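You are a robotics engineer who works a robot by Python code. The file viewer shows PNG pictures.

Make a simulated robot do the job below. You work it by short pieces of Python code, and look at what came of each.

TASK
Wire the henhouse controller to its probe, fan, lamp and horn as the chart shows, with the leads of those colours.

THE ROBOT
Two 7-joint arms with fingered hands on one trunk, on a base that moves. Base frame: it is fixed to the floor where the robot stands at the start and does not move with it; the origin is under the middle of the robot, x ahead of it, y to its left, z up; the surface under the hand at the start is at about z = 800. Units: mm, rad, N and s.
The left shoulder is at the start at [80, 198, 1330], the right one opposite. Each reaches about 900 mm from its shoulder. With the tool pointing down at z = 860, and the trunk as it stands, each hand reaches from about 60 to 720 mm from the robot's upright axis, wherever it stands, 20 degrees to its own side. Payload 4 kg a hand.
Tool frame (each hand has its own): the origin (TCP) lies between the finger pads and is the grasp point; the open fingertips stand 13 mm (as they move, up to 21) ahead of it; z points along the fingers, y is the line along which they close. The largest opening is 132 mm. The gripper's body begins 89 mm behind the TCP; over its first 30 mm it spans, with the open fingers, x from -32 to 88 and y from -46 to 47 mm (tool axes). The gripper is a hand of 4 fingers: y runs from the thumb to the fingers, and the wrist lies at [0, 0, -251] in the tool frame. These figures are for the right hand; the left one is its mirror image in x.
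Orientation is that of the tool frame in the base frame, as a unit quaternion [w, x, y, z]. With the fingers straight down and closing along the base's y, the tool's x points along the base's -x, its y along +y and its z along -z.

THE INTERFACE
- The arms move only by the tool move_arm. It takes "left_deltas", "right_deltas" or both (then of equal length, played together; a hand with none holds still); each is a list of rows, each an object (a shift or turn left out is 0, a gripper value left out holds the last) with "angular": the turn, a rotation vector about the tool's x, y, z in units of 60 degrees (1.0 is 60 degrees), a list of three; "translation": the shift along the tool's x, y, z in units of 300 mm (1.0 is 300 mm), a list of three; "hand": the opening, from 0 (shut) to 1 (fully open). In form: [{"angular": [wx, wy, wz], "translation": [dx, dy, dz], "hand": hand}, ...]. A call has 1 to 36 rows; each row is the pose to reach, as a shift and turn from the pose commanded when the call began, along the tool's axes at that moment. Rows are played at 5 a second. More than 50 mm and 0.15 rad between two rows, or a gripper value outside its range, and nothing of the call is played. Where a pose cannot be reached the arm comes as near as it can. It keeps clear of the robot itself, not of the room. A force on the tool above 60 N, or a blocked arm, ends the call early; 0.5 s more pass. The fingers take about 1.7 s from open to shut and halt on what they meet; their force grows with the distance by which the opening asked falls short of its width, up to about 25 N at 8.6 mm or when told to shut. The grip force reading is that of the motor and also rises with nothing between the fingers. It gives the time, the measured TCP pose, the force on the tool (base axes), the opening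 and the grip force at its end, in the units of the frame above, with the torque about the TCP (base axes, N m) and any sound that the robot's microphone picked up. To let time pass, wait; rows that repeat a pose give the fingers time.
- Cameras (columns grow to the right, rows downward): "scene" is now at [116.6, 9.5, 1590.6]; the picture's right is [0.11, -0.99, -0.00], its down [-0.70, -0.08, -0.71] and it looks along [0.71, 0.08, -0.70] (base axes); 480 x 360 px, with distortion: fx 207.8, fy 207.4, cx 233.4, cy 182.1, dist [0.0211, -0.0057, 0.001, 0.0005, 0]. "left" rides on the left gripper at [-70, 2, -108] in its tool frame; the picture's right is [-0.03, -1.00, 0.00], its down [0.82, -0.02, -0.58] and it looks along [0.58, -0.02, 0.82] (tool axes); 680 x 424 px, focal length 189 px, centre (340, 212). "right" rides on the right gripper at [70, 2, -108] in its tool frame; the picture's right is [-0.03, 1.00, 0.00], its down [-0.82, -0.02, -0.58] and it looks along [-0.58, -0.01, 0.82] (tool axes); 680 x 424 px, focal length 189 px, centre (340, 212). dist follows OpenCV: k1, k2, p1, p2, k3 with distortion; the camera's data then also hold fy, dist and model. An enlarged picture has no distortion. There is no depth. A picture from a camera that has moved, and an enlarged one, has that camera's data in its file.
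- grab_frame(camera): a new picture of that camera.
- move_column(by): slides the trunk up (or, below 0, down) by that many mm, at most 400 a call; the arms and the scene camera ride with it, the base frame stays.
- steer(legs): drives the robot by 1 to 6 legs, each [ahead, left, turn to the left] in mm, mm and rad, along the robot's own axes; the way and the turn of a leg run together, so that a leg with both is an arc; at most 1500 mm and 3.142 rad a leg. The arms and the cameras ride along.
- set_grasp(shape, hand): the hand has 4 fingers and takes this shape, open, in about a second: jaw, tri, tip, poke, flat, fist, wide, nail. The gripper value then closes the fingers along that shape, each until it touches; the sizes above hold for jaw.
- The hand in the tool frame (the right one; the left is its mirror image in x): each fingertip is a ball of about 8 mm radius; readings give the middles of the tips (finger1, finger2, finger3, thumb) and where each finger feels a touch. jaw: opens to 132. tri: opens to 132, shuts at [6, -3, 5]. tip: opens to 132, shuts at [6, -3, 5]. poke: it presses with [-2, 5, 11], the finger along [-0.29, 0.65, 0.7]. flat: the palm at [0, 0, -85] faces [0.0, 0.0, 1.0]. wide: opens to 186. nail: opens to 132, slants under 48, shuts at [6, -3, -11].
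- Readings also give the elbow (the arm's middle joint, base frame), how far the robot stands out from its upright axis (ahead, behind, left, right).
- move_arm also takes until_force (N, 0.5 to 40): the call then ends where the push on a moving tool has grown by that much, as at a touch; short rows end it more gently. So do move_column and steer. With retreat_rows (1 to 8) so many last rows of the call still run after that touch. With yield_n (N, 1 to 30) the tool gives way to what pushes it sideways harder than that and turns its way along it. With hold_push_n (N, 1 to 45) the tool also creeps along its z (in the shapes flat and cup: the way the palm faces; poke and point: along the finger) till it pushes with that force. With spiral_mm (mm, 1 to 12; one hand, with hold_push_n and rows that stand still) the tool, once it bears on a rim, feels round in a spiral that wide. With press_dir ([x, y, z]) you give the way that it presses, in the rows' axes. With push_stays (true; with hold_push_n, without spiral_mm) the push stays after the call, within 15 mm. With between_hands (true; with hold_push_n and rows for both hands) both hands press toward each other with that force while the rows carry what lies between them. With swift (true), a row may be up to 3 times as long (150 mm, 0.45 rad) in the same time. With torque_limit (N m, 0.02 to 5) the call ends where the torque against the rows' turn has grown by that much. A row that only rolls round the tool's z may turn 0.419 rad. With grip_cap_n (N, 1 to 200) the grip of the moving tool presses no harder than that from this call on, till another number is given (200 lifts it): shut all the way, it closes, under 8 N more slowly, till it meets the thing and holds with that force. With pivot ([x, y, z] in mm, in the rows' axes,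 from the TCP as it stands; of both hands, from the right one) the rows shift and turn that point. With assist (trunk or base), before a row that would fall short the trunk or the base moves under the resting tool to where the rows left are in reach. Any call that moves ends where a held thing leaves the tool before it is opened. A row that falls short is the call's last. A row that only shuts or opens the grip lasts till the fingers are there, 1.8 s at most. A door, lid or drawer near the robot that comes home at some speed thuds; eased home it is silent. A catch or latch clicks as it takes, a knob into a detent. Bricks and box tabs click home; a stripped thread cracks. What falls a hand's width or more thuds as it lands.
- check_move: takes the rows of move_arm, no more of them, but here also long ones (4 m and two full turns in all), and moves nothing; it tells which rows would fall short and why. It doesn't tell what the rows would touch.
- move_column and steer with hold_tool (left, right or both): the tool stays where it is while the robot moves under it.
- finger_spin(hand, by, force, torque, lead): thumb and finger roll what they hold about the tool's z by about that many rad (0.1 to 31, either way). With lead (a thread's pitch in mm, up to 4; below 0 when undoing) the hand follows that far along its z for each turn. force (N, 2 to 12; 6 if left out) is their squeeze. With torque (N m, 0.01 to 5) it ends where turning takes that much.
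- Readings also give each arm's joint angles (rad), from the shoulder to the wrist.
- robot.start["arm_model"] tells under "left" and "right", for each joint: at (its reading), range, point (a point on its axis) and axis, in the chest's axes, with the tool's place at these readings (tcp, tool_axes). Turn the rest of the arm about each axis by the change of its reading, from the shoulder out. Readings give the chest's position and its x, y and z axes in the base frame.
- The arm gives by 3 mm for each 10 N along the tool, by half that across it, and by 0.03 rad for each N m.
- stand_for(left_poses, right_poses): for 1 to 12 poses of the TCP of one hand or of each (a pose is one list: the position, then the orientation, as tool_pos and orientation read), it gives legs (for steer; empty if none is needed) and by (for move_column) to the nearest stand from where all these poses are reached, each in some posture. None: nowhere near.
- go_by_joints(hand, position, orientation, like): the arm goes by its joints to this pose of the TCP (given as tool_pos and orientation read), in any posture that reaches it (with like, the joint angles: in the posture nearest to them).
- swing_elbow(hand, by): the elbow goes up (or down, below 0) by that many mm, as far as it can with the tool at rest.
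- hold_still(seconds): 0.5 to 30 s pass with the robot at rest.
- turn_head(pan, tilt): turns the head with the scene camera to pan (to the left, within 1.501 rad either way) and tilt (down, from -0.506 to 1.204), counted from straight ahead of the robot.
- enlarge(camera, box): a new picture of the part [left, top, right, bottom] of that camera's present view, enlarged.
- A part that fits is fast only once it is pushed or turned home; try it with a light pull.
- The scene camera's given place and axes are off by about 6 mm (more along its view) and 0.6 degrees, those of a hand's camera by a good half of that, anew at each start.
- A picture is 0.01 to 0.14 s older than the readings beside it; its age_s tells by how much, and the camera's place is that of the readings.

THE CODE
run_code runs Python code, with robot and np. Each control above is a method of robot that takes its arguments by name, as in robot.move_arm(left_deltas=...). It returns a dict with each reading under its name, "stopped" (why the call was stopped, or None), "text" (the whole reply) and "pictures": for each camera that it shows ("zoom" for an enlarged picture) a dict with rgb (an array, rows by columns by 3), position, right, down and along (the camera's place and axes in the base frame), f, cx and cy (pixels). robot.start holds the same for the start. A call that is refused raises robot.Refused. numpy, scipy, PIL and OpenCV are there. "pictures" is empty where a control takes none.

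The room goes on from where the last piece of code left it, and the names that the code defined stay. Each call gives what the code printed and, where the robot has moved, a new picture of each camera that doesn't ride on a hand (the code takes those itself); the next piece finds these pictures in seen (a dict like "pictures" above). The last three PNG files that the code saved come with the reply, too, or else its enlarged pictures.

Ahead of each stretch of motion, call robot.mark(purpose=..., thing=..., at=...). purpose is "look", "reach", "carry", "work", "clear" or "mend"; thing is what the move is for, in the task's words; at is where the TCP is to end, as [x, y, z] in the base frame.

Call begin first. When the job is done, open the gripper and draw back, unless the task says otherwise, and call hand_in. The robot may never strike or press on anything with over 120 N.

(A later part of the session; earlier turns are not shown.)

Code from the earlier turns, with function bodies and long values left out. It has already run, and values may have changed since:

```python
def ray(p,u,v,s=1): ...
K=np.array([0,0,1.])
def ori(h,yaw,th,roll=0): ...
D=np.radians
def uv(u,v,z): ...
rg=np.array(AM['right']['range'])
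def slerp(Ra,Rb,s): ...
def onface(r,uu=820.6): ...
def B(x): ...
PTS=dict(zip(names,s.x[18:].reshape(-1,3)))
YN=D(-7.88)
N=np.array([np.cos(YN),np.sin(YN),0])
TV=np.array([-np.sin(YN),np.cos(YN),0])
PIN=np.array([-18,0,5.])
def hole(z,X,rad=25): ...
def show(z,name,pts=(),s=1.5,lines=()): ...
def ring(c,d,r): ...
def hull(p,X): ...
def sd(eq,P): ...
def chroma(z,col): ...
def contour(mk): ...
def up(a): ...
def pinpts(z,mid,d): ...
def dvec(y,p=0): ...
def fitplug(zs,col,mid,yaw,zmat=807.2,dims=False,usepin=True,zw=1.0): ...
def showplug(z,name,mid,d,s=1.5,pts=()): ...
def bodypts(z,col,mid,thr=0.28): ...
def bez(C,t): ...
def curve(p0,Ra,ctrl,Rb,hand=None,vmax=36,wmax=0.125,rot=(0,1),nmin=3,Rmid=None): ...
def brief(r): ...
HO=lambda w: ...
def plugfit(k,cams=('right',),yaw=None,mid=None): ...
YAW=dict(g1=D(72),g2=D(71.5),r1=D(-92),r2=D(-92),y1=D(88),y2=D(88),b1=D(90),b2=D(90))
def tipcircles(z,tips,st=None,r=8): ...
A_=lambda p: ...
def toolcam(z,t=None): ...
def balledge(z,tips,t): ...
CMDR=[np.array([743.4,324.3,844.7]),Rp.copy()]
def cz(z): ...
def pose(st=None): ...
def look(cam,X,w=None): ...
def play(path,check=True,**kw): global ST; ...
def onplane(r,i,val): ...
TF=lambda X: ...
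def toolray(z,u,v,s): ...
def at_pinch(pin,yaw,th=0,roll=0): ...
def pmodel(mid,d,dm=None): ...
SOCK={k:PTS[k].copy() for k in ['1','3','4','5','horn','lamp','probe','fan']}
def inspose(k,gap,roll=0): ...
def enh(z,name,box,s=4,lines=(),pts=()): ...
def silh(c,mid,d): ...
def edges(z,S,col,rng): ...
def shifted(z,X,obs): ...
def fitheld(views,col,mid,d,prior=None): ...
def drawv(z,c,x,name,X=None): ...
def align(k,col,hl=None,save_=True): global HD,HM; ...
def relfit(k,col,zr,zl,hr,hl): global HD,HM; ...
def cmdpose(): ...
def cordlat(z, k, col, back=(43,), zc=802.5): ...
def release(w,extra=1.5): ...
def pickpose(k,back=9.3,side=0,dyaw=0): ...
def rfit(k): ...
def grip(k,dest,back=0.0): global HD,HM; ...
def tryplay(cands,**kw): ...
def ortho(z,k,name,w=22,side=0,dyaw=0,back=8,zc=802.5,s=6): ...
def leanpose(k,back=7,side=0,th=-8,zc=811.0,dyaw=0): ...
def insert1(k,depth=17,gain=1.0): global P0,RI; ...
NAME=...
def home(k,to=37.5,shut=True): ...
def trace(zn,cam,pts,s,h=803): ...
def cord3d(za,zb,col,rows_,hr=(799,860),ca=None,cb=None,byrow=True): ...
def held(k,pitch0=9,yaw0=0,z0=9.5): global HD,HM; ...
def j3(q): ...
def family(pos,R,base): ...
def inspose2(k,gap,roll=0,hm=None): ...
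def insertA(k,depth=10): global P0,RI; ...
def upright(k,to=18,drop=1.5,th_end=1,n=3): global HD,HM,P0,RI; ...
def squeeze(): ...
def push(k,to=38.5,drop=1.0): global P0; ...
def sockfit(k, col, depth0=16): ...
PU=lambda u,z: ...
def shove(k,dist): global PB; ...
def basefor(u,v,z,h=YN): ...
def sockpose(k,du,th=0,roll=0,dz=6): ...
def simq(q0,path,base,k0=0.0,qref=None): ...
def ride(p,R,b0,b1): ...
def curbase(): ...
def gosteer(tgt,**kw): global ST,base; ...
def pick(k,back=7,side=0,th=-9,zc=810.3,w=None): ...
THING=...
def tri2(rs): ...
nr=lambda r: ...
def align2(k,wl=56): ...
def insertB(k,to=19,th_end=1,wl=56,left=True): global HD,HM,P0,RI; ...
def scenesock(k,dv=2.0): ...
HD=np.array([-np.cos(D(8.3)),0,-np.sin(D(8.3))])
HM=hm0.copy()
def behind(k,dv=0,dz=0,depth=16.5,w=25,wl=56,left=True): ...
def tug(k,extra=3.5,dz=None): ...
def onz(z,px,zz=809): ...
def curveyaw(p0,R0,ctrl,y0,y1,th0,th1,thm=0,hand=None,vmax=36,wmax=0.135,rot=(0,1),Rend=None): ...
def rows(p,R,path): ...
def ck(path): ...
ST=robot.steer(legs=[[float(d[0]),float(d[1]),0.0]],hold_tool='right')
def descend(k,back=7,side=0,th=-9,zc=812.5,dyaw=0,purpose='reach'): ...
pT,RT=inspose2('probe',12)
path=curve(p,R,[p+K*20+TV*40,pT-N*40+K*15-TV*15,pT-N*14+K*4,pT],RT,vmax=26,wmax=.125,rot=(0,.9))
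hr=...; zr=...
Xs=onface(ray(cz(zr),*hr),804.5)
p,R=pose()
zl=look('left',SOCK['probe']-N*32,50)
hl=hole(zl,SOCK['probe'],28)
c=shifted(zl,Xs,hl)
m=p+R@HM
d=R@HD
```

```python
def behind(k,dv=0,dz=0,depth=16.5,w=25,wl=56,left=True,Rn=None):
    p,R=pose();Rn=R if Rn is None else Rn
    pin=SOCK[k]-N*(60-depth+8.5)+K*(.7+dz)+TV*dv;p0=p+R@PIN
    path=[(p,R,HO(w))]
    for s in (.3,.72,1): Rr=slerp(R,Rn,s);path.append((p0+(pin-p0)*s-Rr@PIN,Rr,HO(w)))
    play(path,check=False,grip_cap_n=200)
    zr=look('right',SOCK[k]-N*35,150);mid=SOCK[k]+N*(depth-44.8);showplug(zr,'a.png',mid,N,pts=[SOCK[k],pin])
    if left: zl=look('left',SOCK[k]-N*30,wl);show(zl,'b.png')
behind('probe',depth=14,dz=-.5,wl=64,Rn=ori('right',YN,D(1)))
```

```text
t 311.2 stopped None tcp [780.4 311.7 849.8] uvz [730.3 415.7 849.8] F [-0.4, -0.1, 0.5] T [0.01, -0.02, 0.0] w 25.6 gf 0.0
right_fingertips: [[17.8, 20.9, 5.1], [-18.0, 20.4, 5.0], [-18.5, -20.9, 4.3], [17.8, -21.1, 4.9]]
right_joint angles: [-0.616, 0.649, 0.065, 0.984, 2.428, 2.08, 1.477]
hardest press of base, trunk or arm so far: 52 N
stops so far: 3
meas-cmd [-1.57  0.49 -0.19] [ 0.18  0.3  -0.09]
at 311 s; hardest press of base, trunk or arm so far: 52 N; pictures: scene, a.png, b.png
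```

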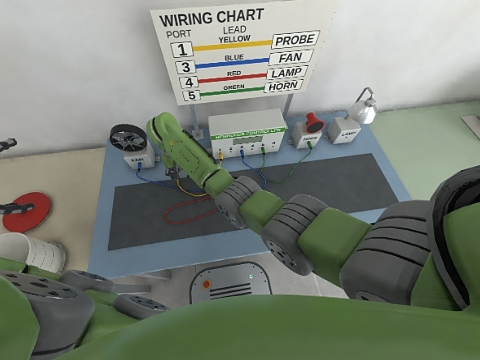

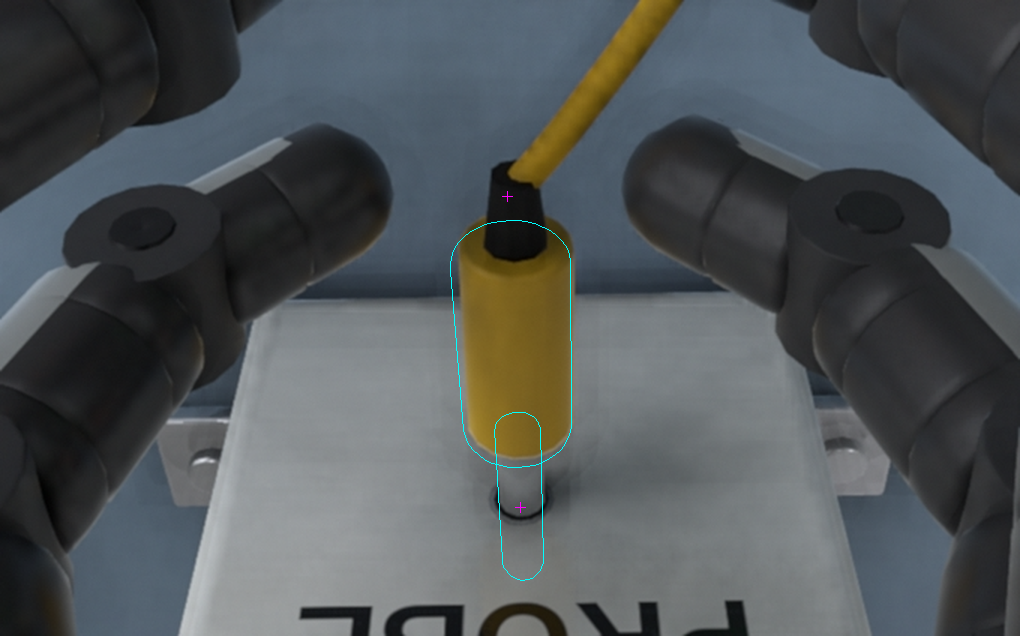

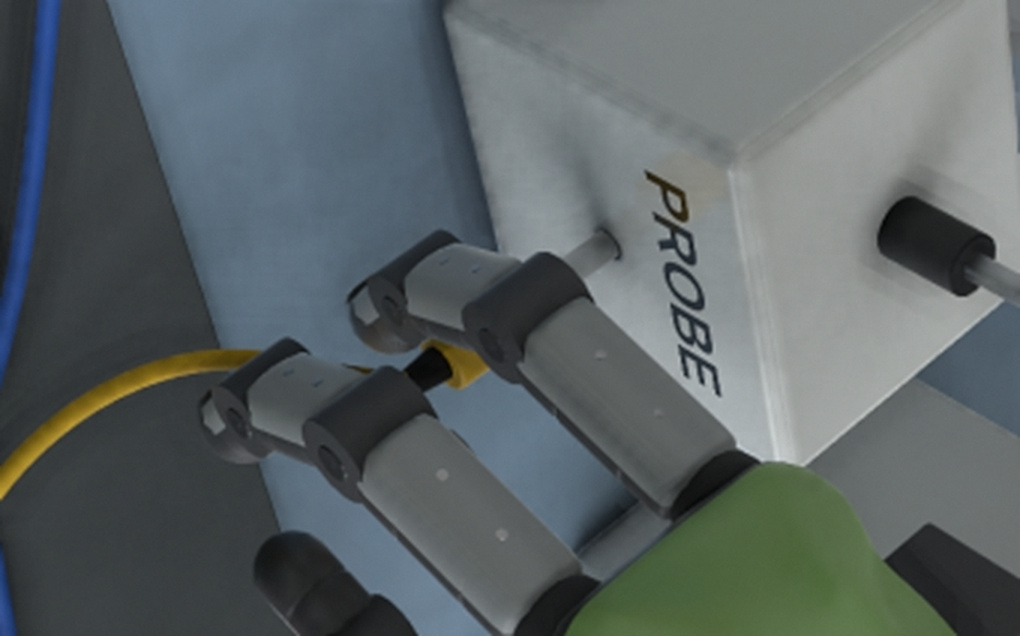

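```python
def shove(k,dist,rise=1.5,left=True,wl=56,up=K):
    p,R=pose();ss=list(np.arange(4,dist-1,4))+[dist,dist]
    play([(p+N*s_+up*rise*min(1,s_/(dist*.7)),R,None) for s_ in ss],until_force=28,check=False)
    if ST['stopped']: CMDR[0]=cmdpose()
    print('moved',(np.array(ST['right_tool_pos'])-p)@N,'cmd',(CMDR[0]-p)@N)
    zr=look('right',SOCK[k]-N*20,150);show(zr,'a.png')
    if left: zl=look('left',SOCK[k]-N*20,wl);show(zl,'b.png')
p,R=pose();play([(p+TV*.8,R,HO(12)),(p+TV*.8,R,0.0)],check=False)
shove('probe',26,wl=64)
```

```text
t 316.9 stopped None tcp [781.9 312.9 851.9] uvz [731.6 417.1 851.9] F [-2.1, -0.3, 3.5] T [0.0, -0.07, -0.05] w 4.6 gf 5.3
right_fingertips: [[18.1, 6.1, 3.8], [-17.9, 8.1, 3.9], [-18.8, -4.9, 3.7], [17.9, -7.2, 3.9]]
right_touch: [-, [-19.3, 1.8, 9.3], [-18.9, -2.6, 8.6], -]
right_joint angles: [-0.618, 0.653, 0.066, 0.984, 2.426, 2.082, 1.48]
hardest press of base, trunk or arm so far: 52 N
stops so far: 3
meas-cmd [-0.18  0.9   1.91] [ 0.04 -0.04 -0.2 ]
t 318.8 stopped stopped in row 7 (right hand): the force on the tool changed by as much as was asked; the commanded pose now lies on the row's line, as far along as the tool got tcp [785.3 311.7 853. ] uvz [735.2 416.4 853. ] F [-10.2, 0.2, 6.2] T [-0.03, -0.04, -0.02] w 4.8 gf 5.2
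right_fingertips: [[18.1, 6.1, 3.8], [-17.4, 6.4, 3.0], [-17.6, -5.7, 3.1], [17.9, -7.2, 3.9]]
right_touch: [-, [-21.7, 3.2, 6.1], [-22.3, -3.7, 7.3], -]
right_joint angles: [-0.611, 0.696, 0.047, 0.932, 2.443, 2.061, 1.489]
hardest press of base, trunk or arm so far: 52 N
stops so far: 3
stopped in row 7 (right hand): the force on the tool changed by as much as was asked; the commanded pose now lies on the row's line, as far along as the tool got
meas-cmd [-22.53   3.26   1.51] [0.11 0.88 0.03]
moved 3.235539956148804 cmd 7.536785966813997
at 319 s; hardest press of base, trunk or arm so far: 52 N; pictures: scene, a.png, b.png
```

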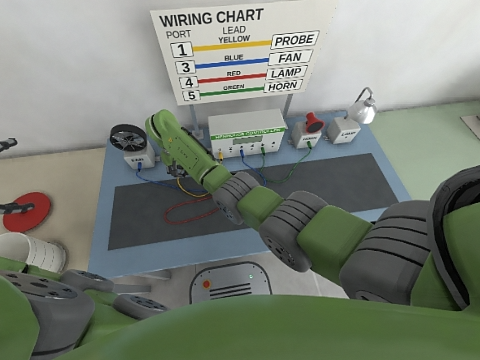

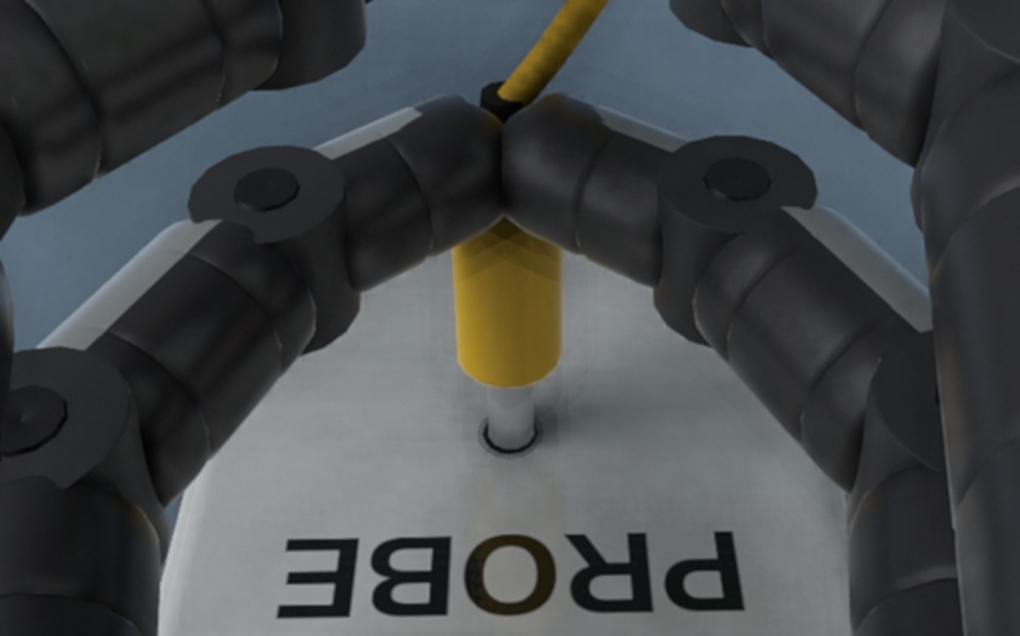

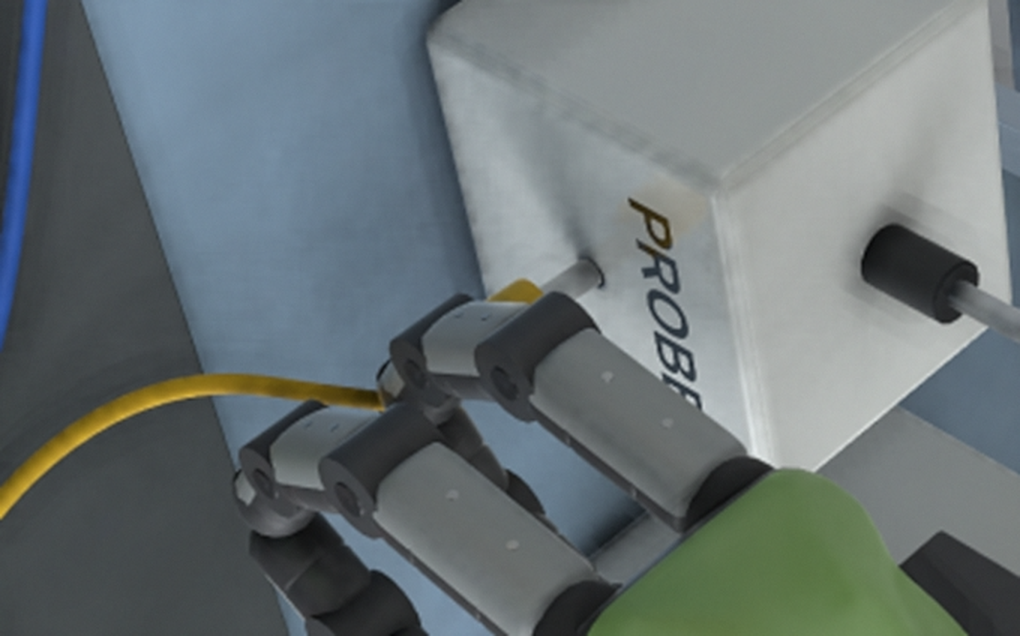

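```python
p,R=pose();pe=uv(731,416.2,846.0)
robot.mark(purpose='mend',thing=NAME['probe'],at=pe.tolist())
play([(p-N*5,R,HO(24)),(uv(732,416.2,850.5),R,HO(24)),(pe,R,HO(24)),(pe,R,HO(24))],check=False)
zr=look('right',SOCK['probe']-N*35,150);mid=SOCK['probe']+N*(14-44.8);showplug(zr,'a.png',mid,N,pts=[SOCK['probe'],pe+R@PIN]);zl=look('left',SOCK['probe']-N*30,64);show(zl,'b.png')
```

```text
t 319.8 stopped None tcp [781.4 312.1 846.1] uvz [731.2 416.3 846.1] F [-0.6, 0.2, 0.9] T [0.02, 0.01, 0.02] w 25.1 gf 0.0
right_fingertips: [[18.3, 20.5, 5.0], [-18.2, 21.2, 4.9], [-18.3, -21.3, 5.5], [18.0, -20.2, 4.8]]
right_joint angles: [-0.618, 0.653, 0.061, 0.972, 2.433, 2.066, 1.492]
hardest press of base, trunk or arm so far: 52 N
stops so far: 3
meas-cmd [0.24 0.05 0.1 ] [0.3  0.29 0.03]
at 320 s; hardest press of base, trunk or arm so far: 52 N; pictures: scene, a.png, b.png
```

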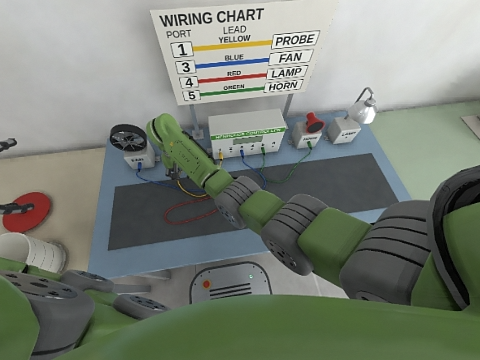

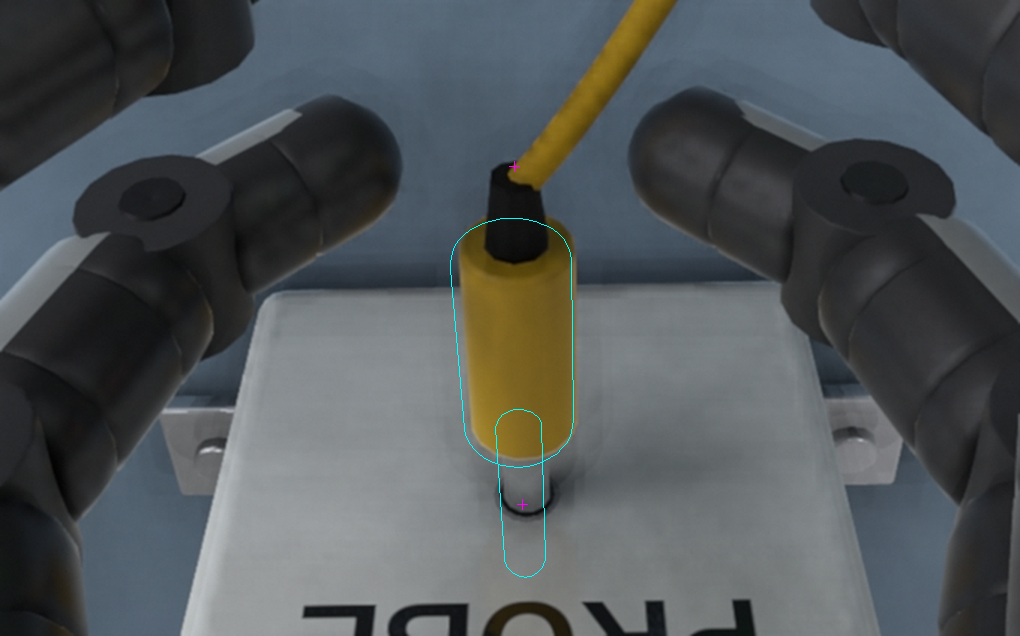

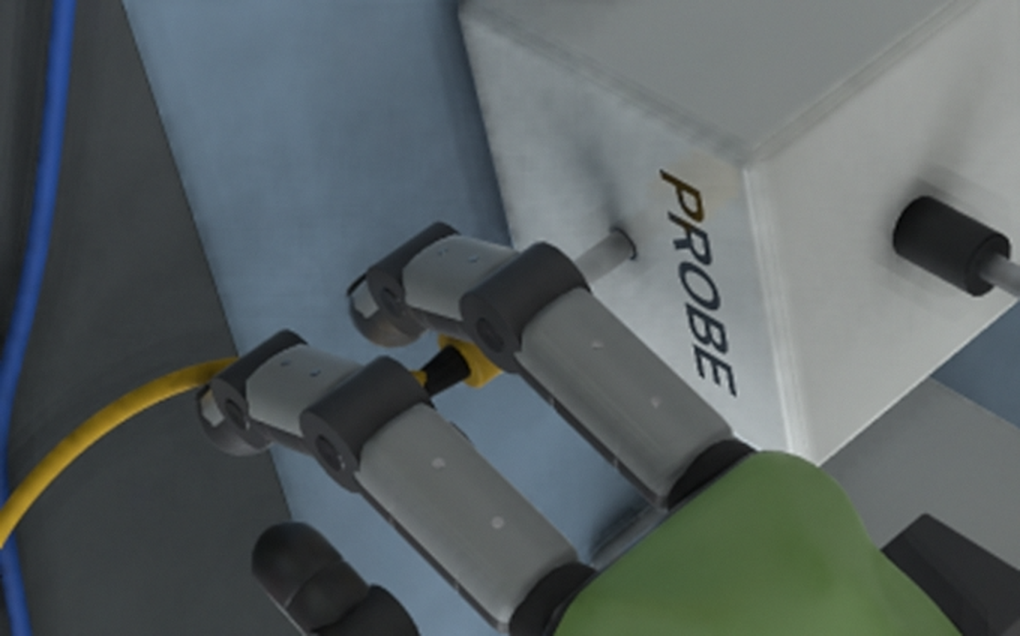

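```python
p,R=pose();p=p+N*1.5;play([(p,R,HO(12)),(p,R,0.0)],check=False)
zr=look('right',SOCK['probe']-N*35,150);show(zr,'a.png')
```

```text
t 321.4 stopped None tcp [782.5 312.1 845.5] uvz [732.3 416.4 845.5] F [0.5, 0.9, 0.4] T [0.01, -0.02, -0.02] w 0.0 gf 0.1
right_fingertips: [[18.1, 7.0, 8.3], [-18.0, 8.3, 5.7], [-18.2, -11.1, 6.0], [18.5, -5.0, 6.7]]
right_touch: [-, -, [-18.7, -5.1, 4.7], -]
right_joint angles: [-0.616, 0.663, 0.054, 0.962, 2.44, 2.056, 1.496]
hardest press of base, trunk or arm so far: 52 N
stops so far: 3
meas-cmd [-0.14  0.25 -0.5 ] [0.3  0.41 0.03]
at 323 s; hardest press of base, trunk or arm so far: 52 N; pictures: scene, a.png
```

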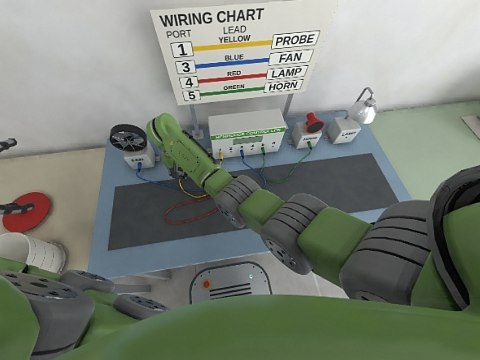

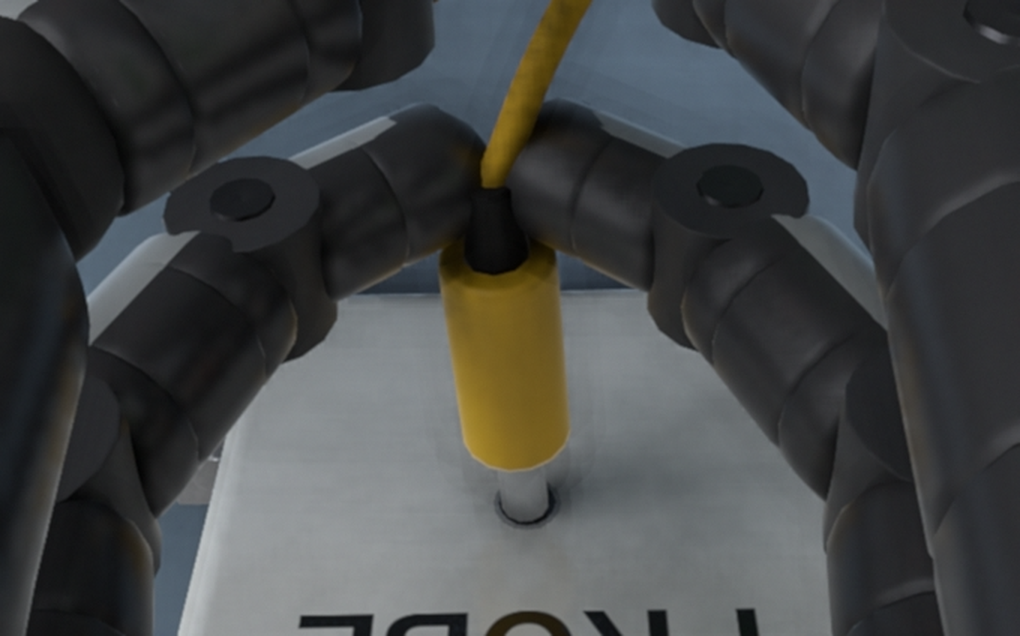

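```python
robot.mark(purpose='work',thing=NAME['probe'],at=(p+N*19).tolist())
CMDR[0]=CMDR[0];shove('probe',25.5,rise=1.3,wl=64)
```

```text
t 325.1 stopped None tcp [802.1 308.4 841.2] uvz [752.2 415.5 841.2] F [-13.6, 0.6, -4.5] T [0.02, 0.09, -0.02] w 0.0 gf 25.3
right_fingertips: [[18.4, 6.4, 7.2], [-18.3, 3.9, 5.3], [-17.8, -5.2, 2.5], [18.7, -3.2, 6.0]]
right_joint angles: [-0.592, 0.792, -0.014, 0.81, 2.505, 1.946, 1.534]
heard: snap
hardest press of base, trunk or arm so far: 52 N
stops so far: 3
meas-cmd [-5.8   0.05 -6.1 ] [0.48 1.31 0.26]
moved 19.744809385969187 cmd 25.499999999999986
at 328 s; hardest press of base, trunk or arm so far: 52 N; pictures: scene, a.png, b.png
```

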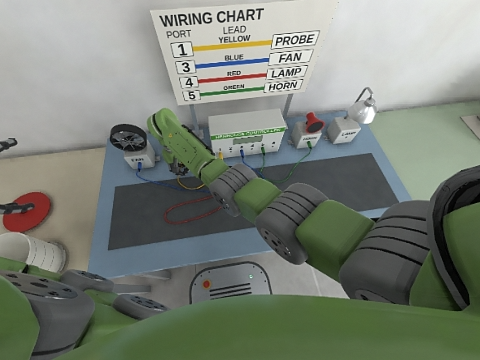

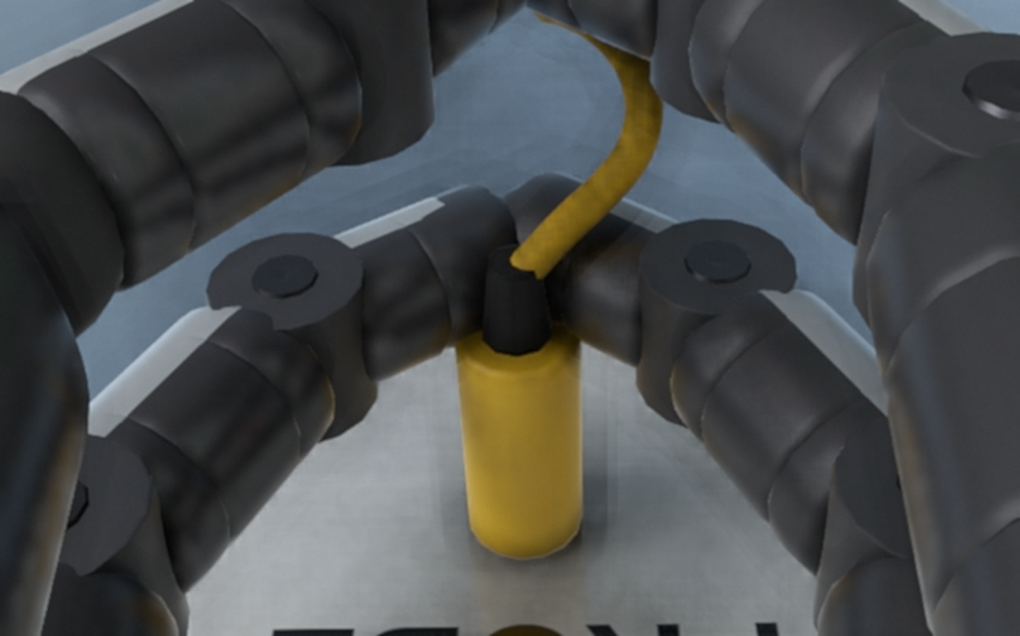

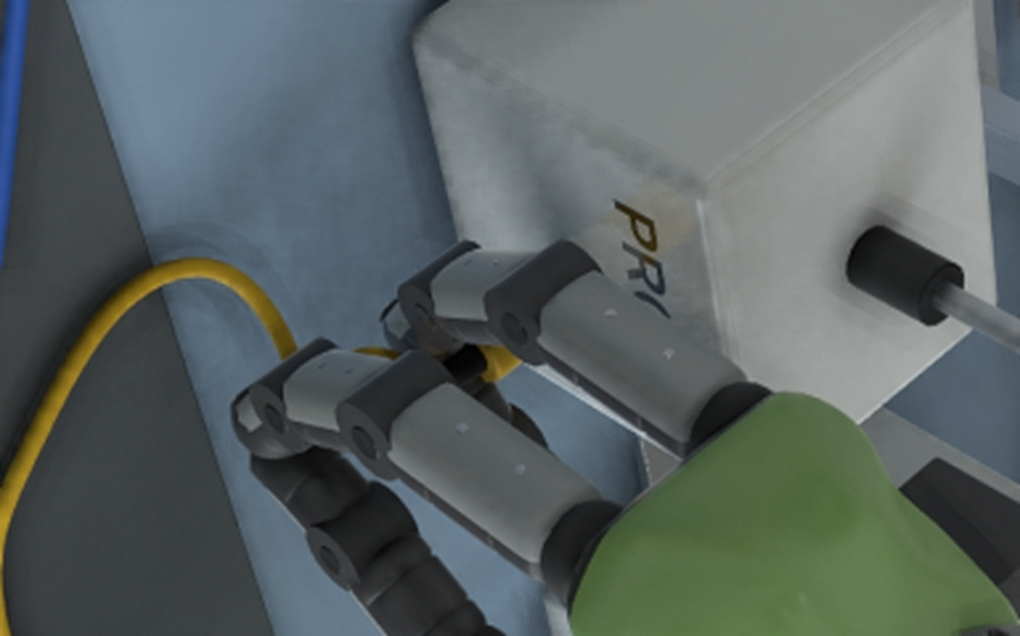

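```python
p,R=pose();pe=uv(749.5,416,849.3)
robot.mark(purpose='work',thing=NAME['probe'],at=pe.tolist())
play([(uv(751,416.2,844.5),R,HO(23)),(uv(750,416,845),R,HO(23)),(pe,R,HO(23)),(pe,R,0.0)],check=False)
zr=look('right',SOCK['probe']-N*20,150);show(zr,'b.png')
```

```text
t 331.0 stopped None tcp [800.5 309.2 849.1] uvz [750.6 416.  849.1] F [-0.1, -0.1, 0.0] T [-0.01, 0.01, 0.02] w 0.0 gf 0.0
right_fingertips: [[18.1, 7.4, 5.9], [-17.7, 10.9, 6.5], [-16.8, -11.0, 5.1], [18.0, -4.7, 6.2]]
right_touch: [-, [-22.8, 5.5, 4.4], [-23.0, -5.4, 3.3], -]
right_joint angles: [-0.599, 0.742, 0.023, 0.876, 2.47, 2.0, 1.51]
hardest press of base, trunk or arm so far: 52 N
stops so far: 3
meas-cmd [ 1.04 -0.12 -0.2 ] [0.3  0.29 0.03]
at 331 s; hardest press of base, trunk or arm so far: 52 N; pictures: scene, b.png
```

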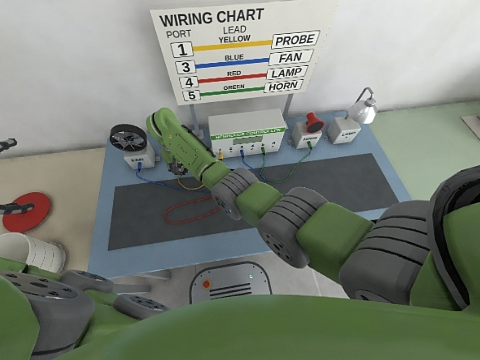

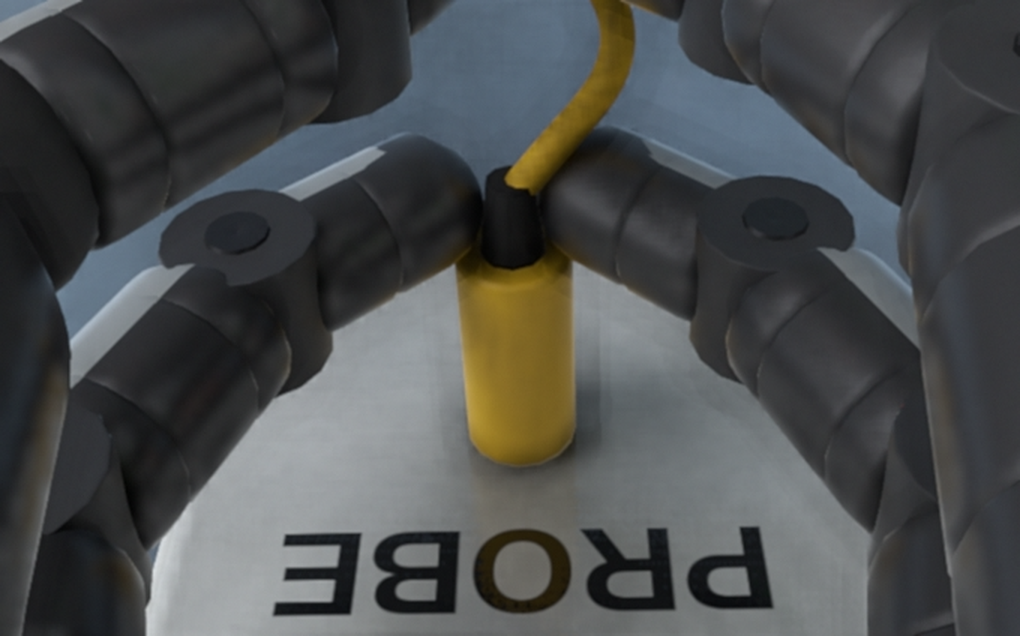

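```python
p,R=pose();m=np.array(ST['right_tool_pos'])
play([(p+K*1-N*.5,R,None),(p+K*1-N*1.5,R,None),(p+K*1-N*3,R,None),(p+K*1-N*4.5,R,None),(p+K*1-N*4.5,R,None)],check=False);print('pull N',np.array(ST['right_ft_force'])@N,'moved',(np.array(ST['right_tool_pos'])-m)@N)
zr=look('right',SOCK['probe']-N*20,150);show(zr,'a.png')
zl=look('left',uv(620,190,810),110);show(zl,'b.png',pts=[PTS['r1mid'],PTS['r2mid']])
```

```text
t 332.1 stopped None tcp [797.8 309.5 849. ] uvz [747.8 416.  849. ] F [6.9, -1.6, -3.6] T [0.03, 0.06, 0.0] w 0.0 gf 25.2
right_fingertips: [[17.5, 7.3, 6.1], [-17.7, 8.4, 3.9], [-18.0, -9.2, 4.6], [17.6, -2.0, 4.8]]
right_touch: [-, [-18.8, 3.0, 4.3], [-18.8, -4.9, 3.6], -]
right_joint angles: [-0.602, 0.719, 0.037, 0.902, 2.457, 2.019, 1.503]
hardest press of base, trunk or arm so far: 52 N
stops so far: 3
meas-cmd [ 2.8  -0.43 -1.3 ] [0.3  0.29 0.03]
pull N 7.054203978044738 moved -2.7156345616341437
at 335 s; hardest press of base, trunk or arm so far: 52 N; pictures: scene, a.png, b.png
```

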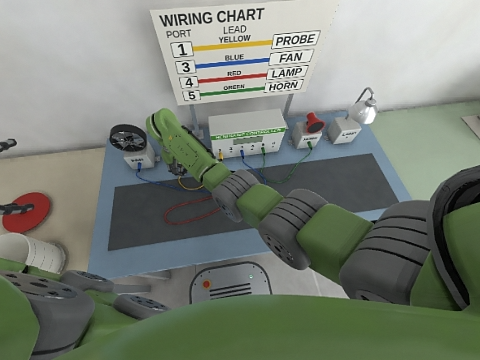

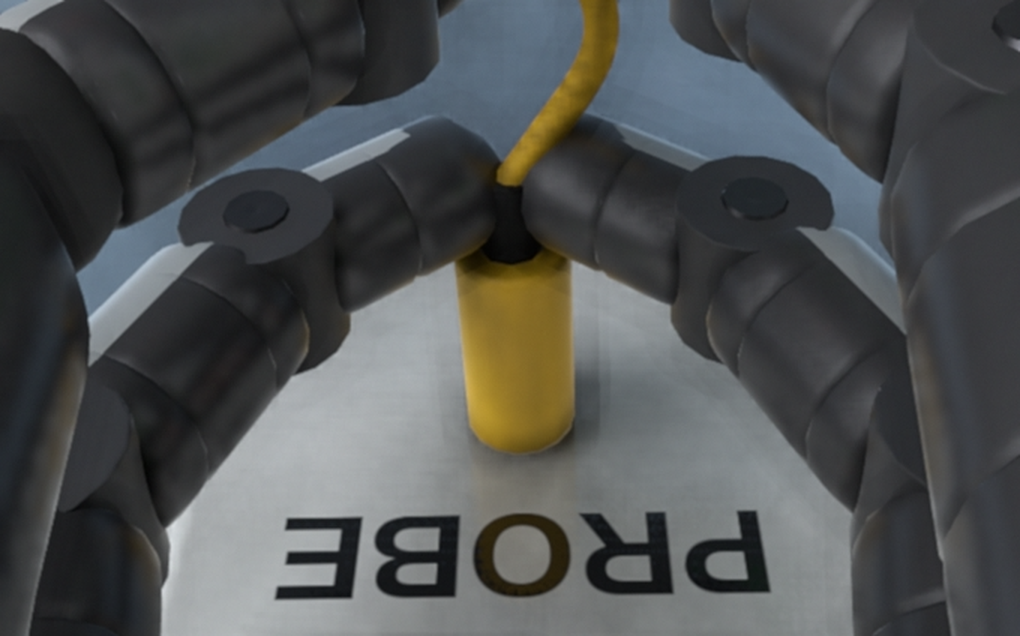

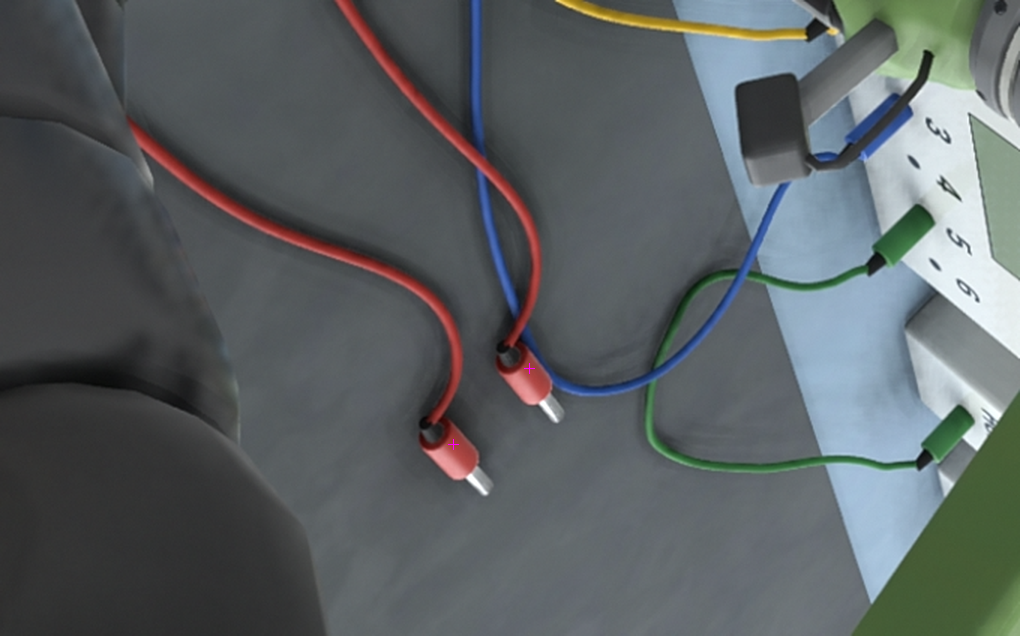

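```python
base=curbase();print(np.degrees(YAW['r2']-YN),B(PTS['r2mid']))
pb,Rb=leanpose('r2',th=-9,zc=812.5);ph=pb+K*34;p,R=pose();W_=HO(23);p1=p+N*3
path=[(p1,R,W_),(p1,R,W_)]+curveyaw(p1,R,[p1-N*12+K*65,p1-N*80+K*40-TV*90,ph+K*30+uv(15,50,0),ph],YN,YAW['r2'],0,D(-9),D(-1),hand=W_,vmax=34,rot=(.1,1))
path=path[1:]
Q=simq(ST['right_joint angles'],path+[(pb,Rb,0)],base);print(len(path),Q[-2],Q[-1],j3(Q[-2]),np.minimum(Q-rg[:,0],rg[:,1]-Q).min())
robot.mark(purpose='reach',thing=THING['r2'],at=ph.tolist())
play(path)
if ST['stopped']: CMDR[1]=pose(ST)[1];CMDR[0]=cmdpose()
z=rfit('r2');ortho(z,'r2','b.png',w=23,back=7)
```

```text
-84.12 [617.2 154.7 807.4]
14 [-0.12 -0.08  0.22  1.87  2.2   2.66  2.12] [-0.12 -0.04  0.08  1.86  2.37  2.44  2.27] (array([  66., -199., -167.]), array([ 124., -192., -329.]), array([ 414., -158., -233.])) 0.08354329908321034
t 339.3 stopped None tcp [634.3  92.2 854.9] uvz [615.7 178.3 854.9] F [0.3, 0.9, 0.3] T [0.01, -0.01, -0.01] w 22.3 gf 0.0
right_fingertips: [[17.4, 19.7, 5.0], [-18.2, 20.4, 4.8], [-17.6, -20.2, 4.9], [17.8, -19.8, 6.4]]
right_joint angles: [-0.122, -0.108, 0.298, 1.806, 2.206, 2.649, 2.128]
hardest press of base, trunk or arm so far: 52 N
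stops so far: 3
meas-cmd [ 0.91 -0.44  0.65] [ 0.31 -0.08  0.14]
r2 [629.64  69.54 805.7 ] moved [-2.9   0.88 -1.65] yaw -92.67704818192634
cord [(32, [17.0]), (38, [-18.5, 21.5]), (45, []), (52, [])]
at 339 s; hardest press of base, trunk or arm so far: 52 N; pictures: scene, a.png, b.png
```

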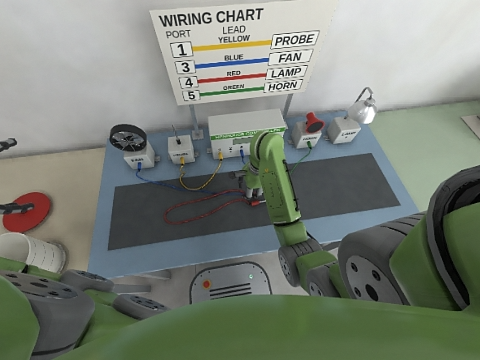

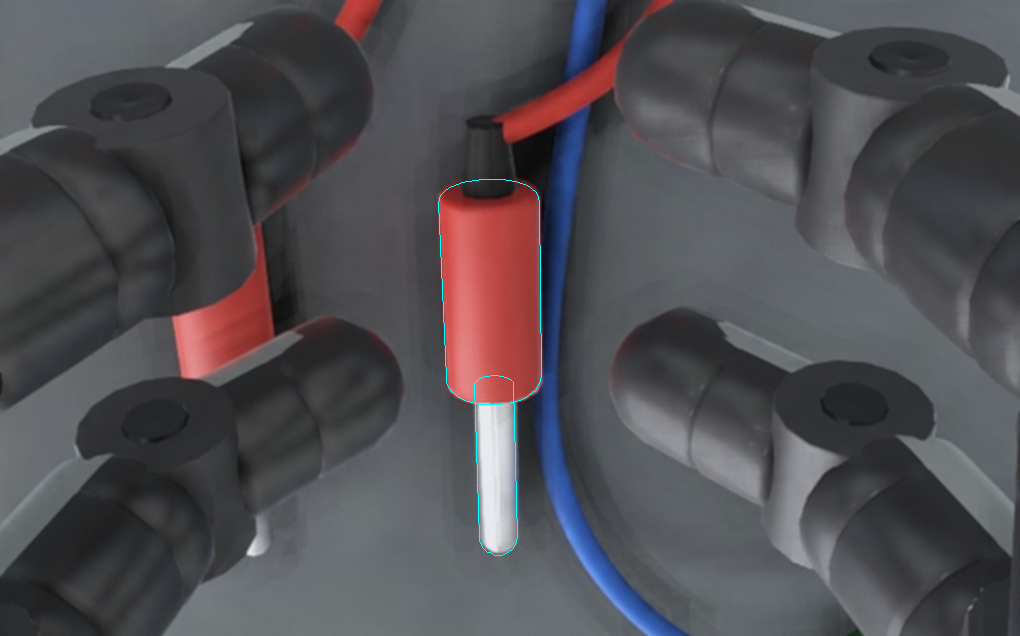

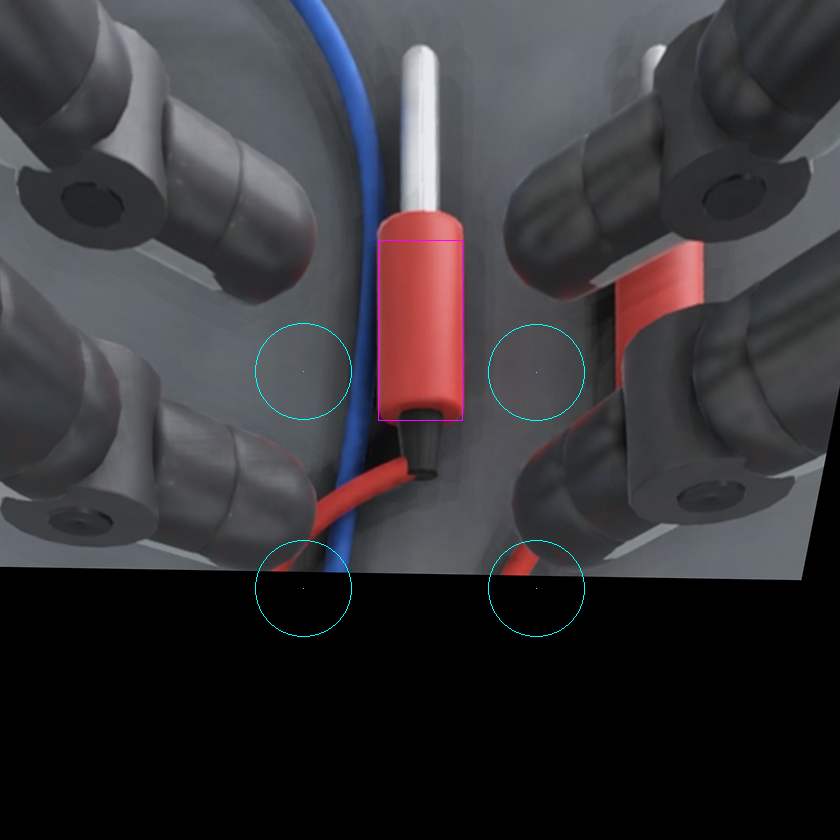

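```python
descend('r2',th=-10.5,zc=812.2,back=6.5)
```

```text
t 340.4 stopped None tcp [631.6  92.8 822.8] uvz [612.9 178.5 822.8] F [-1.4, 0.6, 0.7] T [-0.02, -0.04, -0.01] w 22.3 gf 0.0
right_fingertips: [[17.4, 19.7, 5.0], [-18.2, 20.4, 4.8], [-17.6, -20.2, 4.9], [17.8, -19.8, 6.4]]
right_joint angles: [-0.105, -0.084, 0.176, 1.806, 2.396, 2.433, 2.281]
hardest press of base, trunk or arm so far: 52 N
stops so far: 3
meas-cmd [0.87 0.   2.4 ] [ 0.42 -0.28 -0.2 ]
pinch z 814.6859588924613
at 340 s; hardest press of base, trunk or arm so far: 52 N; pictures: scene, a.png
```

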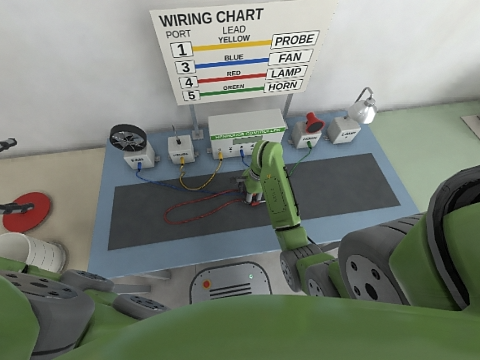

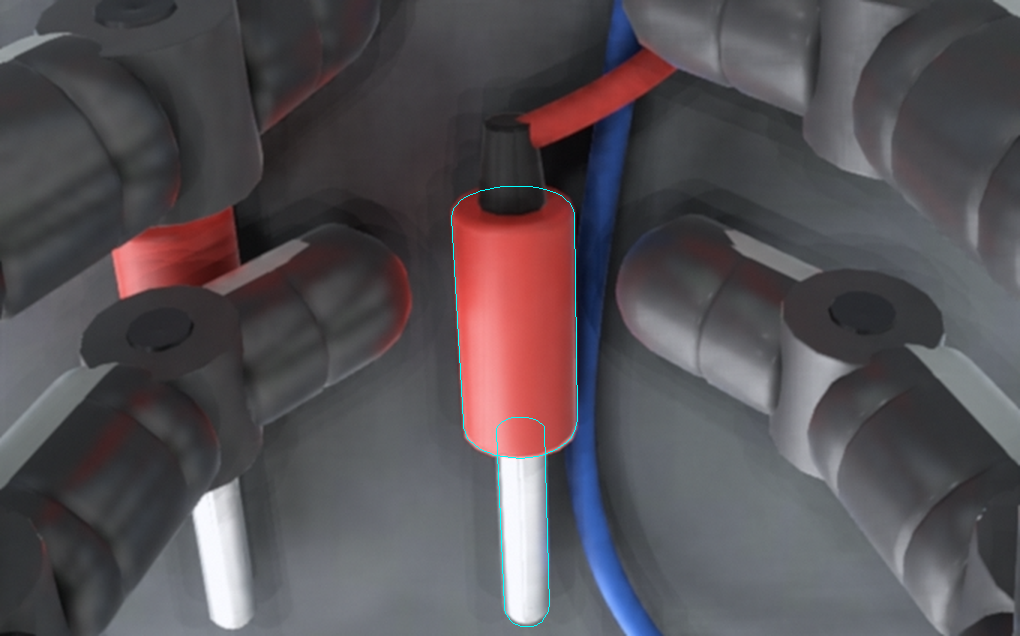

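```python
p,R=pose();p=p-K*1.7;play([(p,R,None),(p,R,None)],check=False);m,Rm=pose(ST);print((m+Rm@PIN)[2])
if 'right_touch' not in ST: play([(p,R,0.0)],check=False,grip_cap_n=6);z=held('r2',pitch0=10.5)
```

```text
t 340.9 stopped None tcp [631.3  93.2 820. ] uvz [612.6 178.9 820. ] F [-0.7, 1.4, 3.6] T [-0.06, 0.08, -0.02] w 22.0 gf 0.0
right_fingertips: [[17.4, 19.7, 5.0], [-17.6, 19.1, 5.5], [-17.6, -20.2, 4.9], [17.8, -19.8, 6.4]]
right_touch: [-, [-22.9, 17.8, 13.9], [-23.3, -19.3, 14.7], -]
right_joint angles: [-0.105, -0.082, 0.173, 1.806, 2.403, 2.423, 2.286]
hardest press of base, trunk or arm so far: 52 N
stops so far: 3
meas-cmd [0.57 0.4  1.3 ] [ 0.25 -0.29 -0.13]
811.8870645985901
at 341 s; hardest press of base, trunk or arm so far: 52 N; pictures: scene
```

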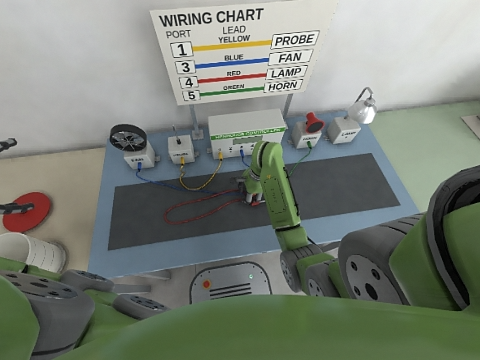

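```python
p=p+K*2.0;play([(p,R,None),(p,R,None)],check=False);m,Rm=pose(ST);print((m+Rm@PIN)[2])
if 'right_touch' not in ST: play([(p,R,0.0)],check=False,grip_cap_n=6);z=held('r2',pitch0=10.5)
```

```text
t 341.8 stopped None tcp [630.8  92.3 822. ] uvz [612.2 177.9 822. ] F [0.1, -0.4, 1.0] T [0.02, 0.01, 0.02] w 22.4 gf 0.0
right_fingertips: [[17.4, 19.7, 5.0], [-19.1, 20.1, 5.1], [-17.6, -20.2, 4.9], [17.8, -19.8, 6.4]]
right_joint angles: [-0.103, -0.086, 0.178, 1.808, 2.396, 2.433, 2.279]
hardest press of base, trunk or arm so far: 52 N
stops so far: 3
meas-cmd [ 0.07 -0.5   1.3 ] [ 0.25 -0.29 -0.13]
813.8870645985901
t 343.1 stopped None tcp [630.9  92.3 821.9] uvz [612.3 177.9 821.9] F [0.5, -0.2, 0.0] T [0.01, 0.0, 0.0] w 0.2 gf 2.2
right_mean force: [-0.39, -0.11, 0.09]
right_fingertips: [[18.0, 8.9, 7.5], [-17.8, 14.5, 5.4], [-18.3, -13.3, 6.1], [18.1, -4.1, 7.0]]
right_touch: [-, [-18.7, 7.0, 7.3], [-18.7, -5.6, 8.2], -]
right_joint angles: [-0.103, -0.086, 0.178, 1.808, 2.396, 2.433, 2.279]
hardest press of base, trunk or arm so far: 52 N
stops so far: 3
meas-cmd [ 0.17 -0.5   1.2 ] [ 0.25 -0.29 -0.13]
fit med 0.27 [176]
held [-23.63   0.38   8.91] rel yaw -0.7 pitch 9.0 tip px [  1.24 238.23]
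at 343 s; hardest press of base, trunk or arm so far: 52 N; pictures: scene, a.png
```

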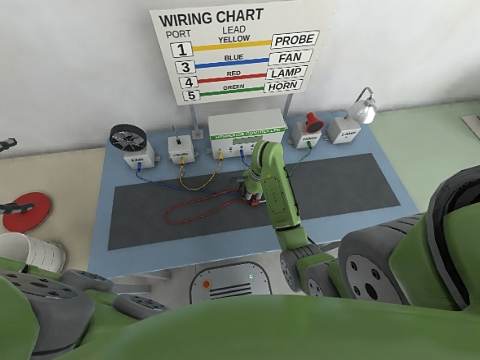

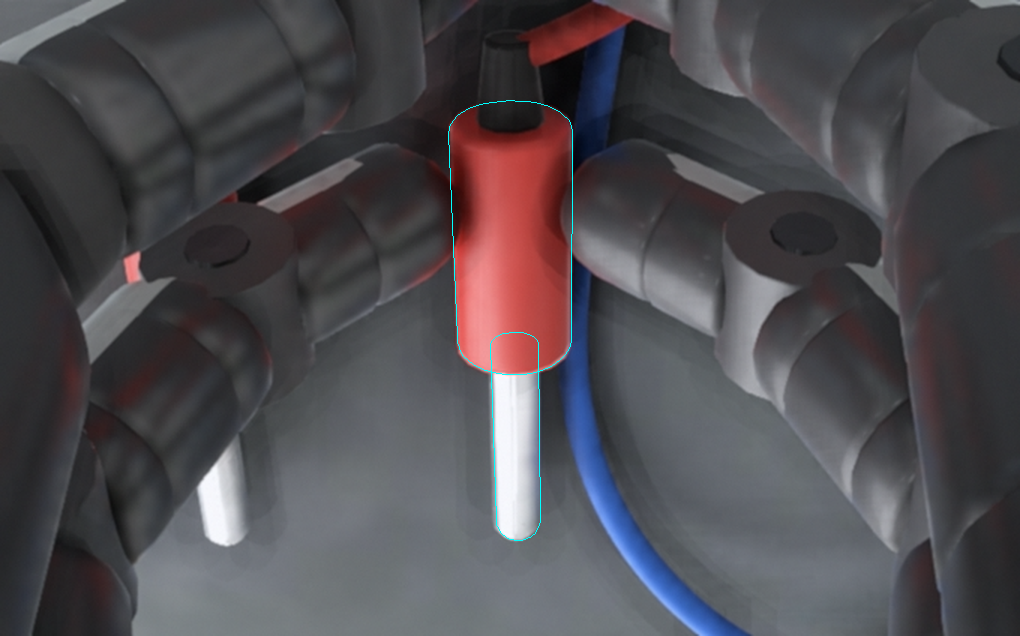

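```python
p,R=pose();robot.mark(purpose='carry',thing=NAME['4'],at=(p+K*34).tolist())
play([(p+K*1,R,None),(p+K*5,R,None),(p+K*13,R,None),(p+K*23,R,None),(p+K*34+N*3,R,None)],check=False);z=held('r2',pitch0=9)
X4=scenesock('4')
zl=look('left',uv(690,150,830),90);show(zl,'b.png')
```

```text
t 344.5 stopped None tcp [633.1  92.4 854.8] uvz [614.5 178.3 854.8] F [-0.4, -0.4, 0.3] T [0.01, -0.03, 0.04] w 0.2 gf 5.4
right_fingertips: [[17.6, 8.0, 7.3], [-17.4, 12.6, 4.8], [-17.3, -11.2, 5.6], [17.7, -1.4, 6.3]]
right_touch: [-, [-20.0, 7.0, 7.7], [-18.8, -4.4, 7.0], -]
right_joint angles: [-0.106, -0.105, 0.278, 1.82, 2.25, 2.628, 2.149]
hardest press of base, trunk or arm so far: 52 N
stops so far: 3
meas-cmd [-0.6   0.01  0.1 ] [ 0.17 -0.36 -0.14]
fit med 0.26 [184]
held [-23.78   0.92   8.99] rel yaw -0.3 pitch 9.2 tip px [  5.78 238.75]
Traceback (most recent call last):
  File "code173", line 3, in <module>
    X4=scenesock('4')
  File "code125", line 2, in scenesock
    z=look('scene',SOCK[k],80);h=hole(z,SOCK[k]-TV*4,22);o,d=nr(ray(cz(z),*h));X=o+d*(845-o[2])/d[2];print(k,'scene',B(X),'old',B(SOCK[k]));return X
                                                                ~~~^^^^^^^^^^
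TypeError: Value after * must be an iterable, not NoneType
at 348 s; hardest press of base, trunk or arm so far: 52 N; pictures: scene, a.png
```

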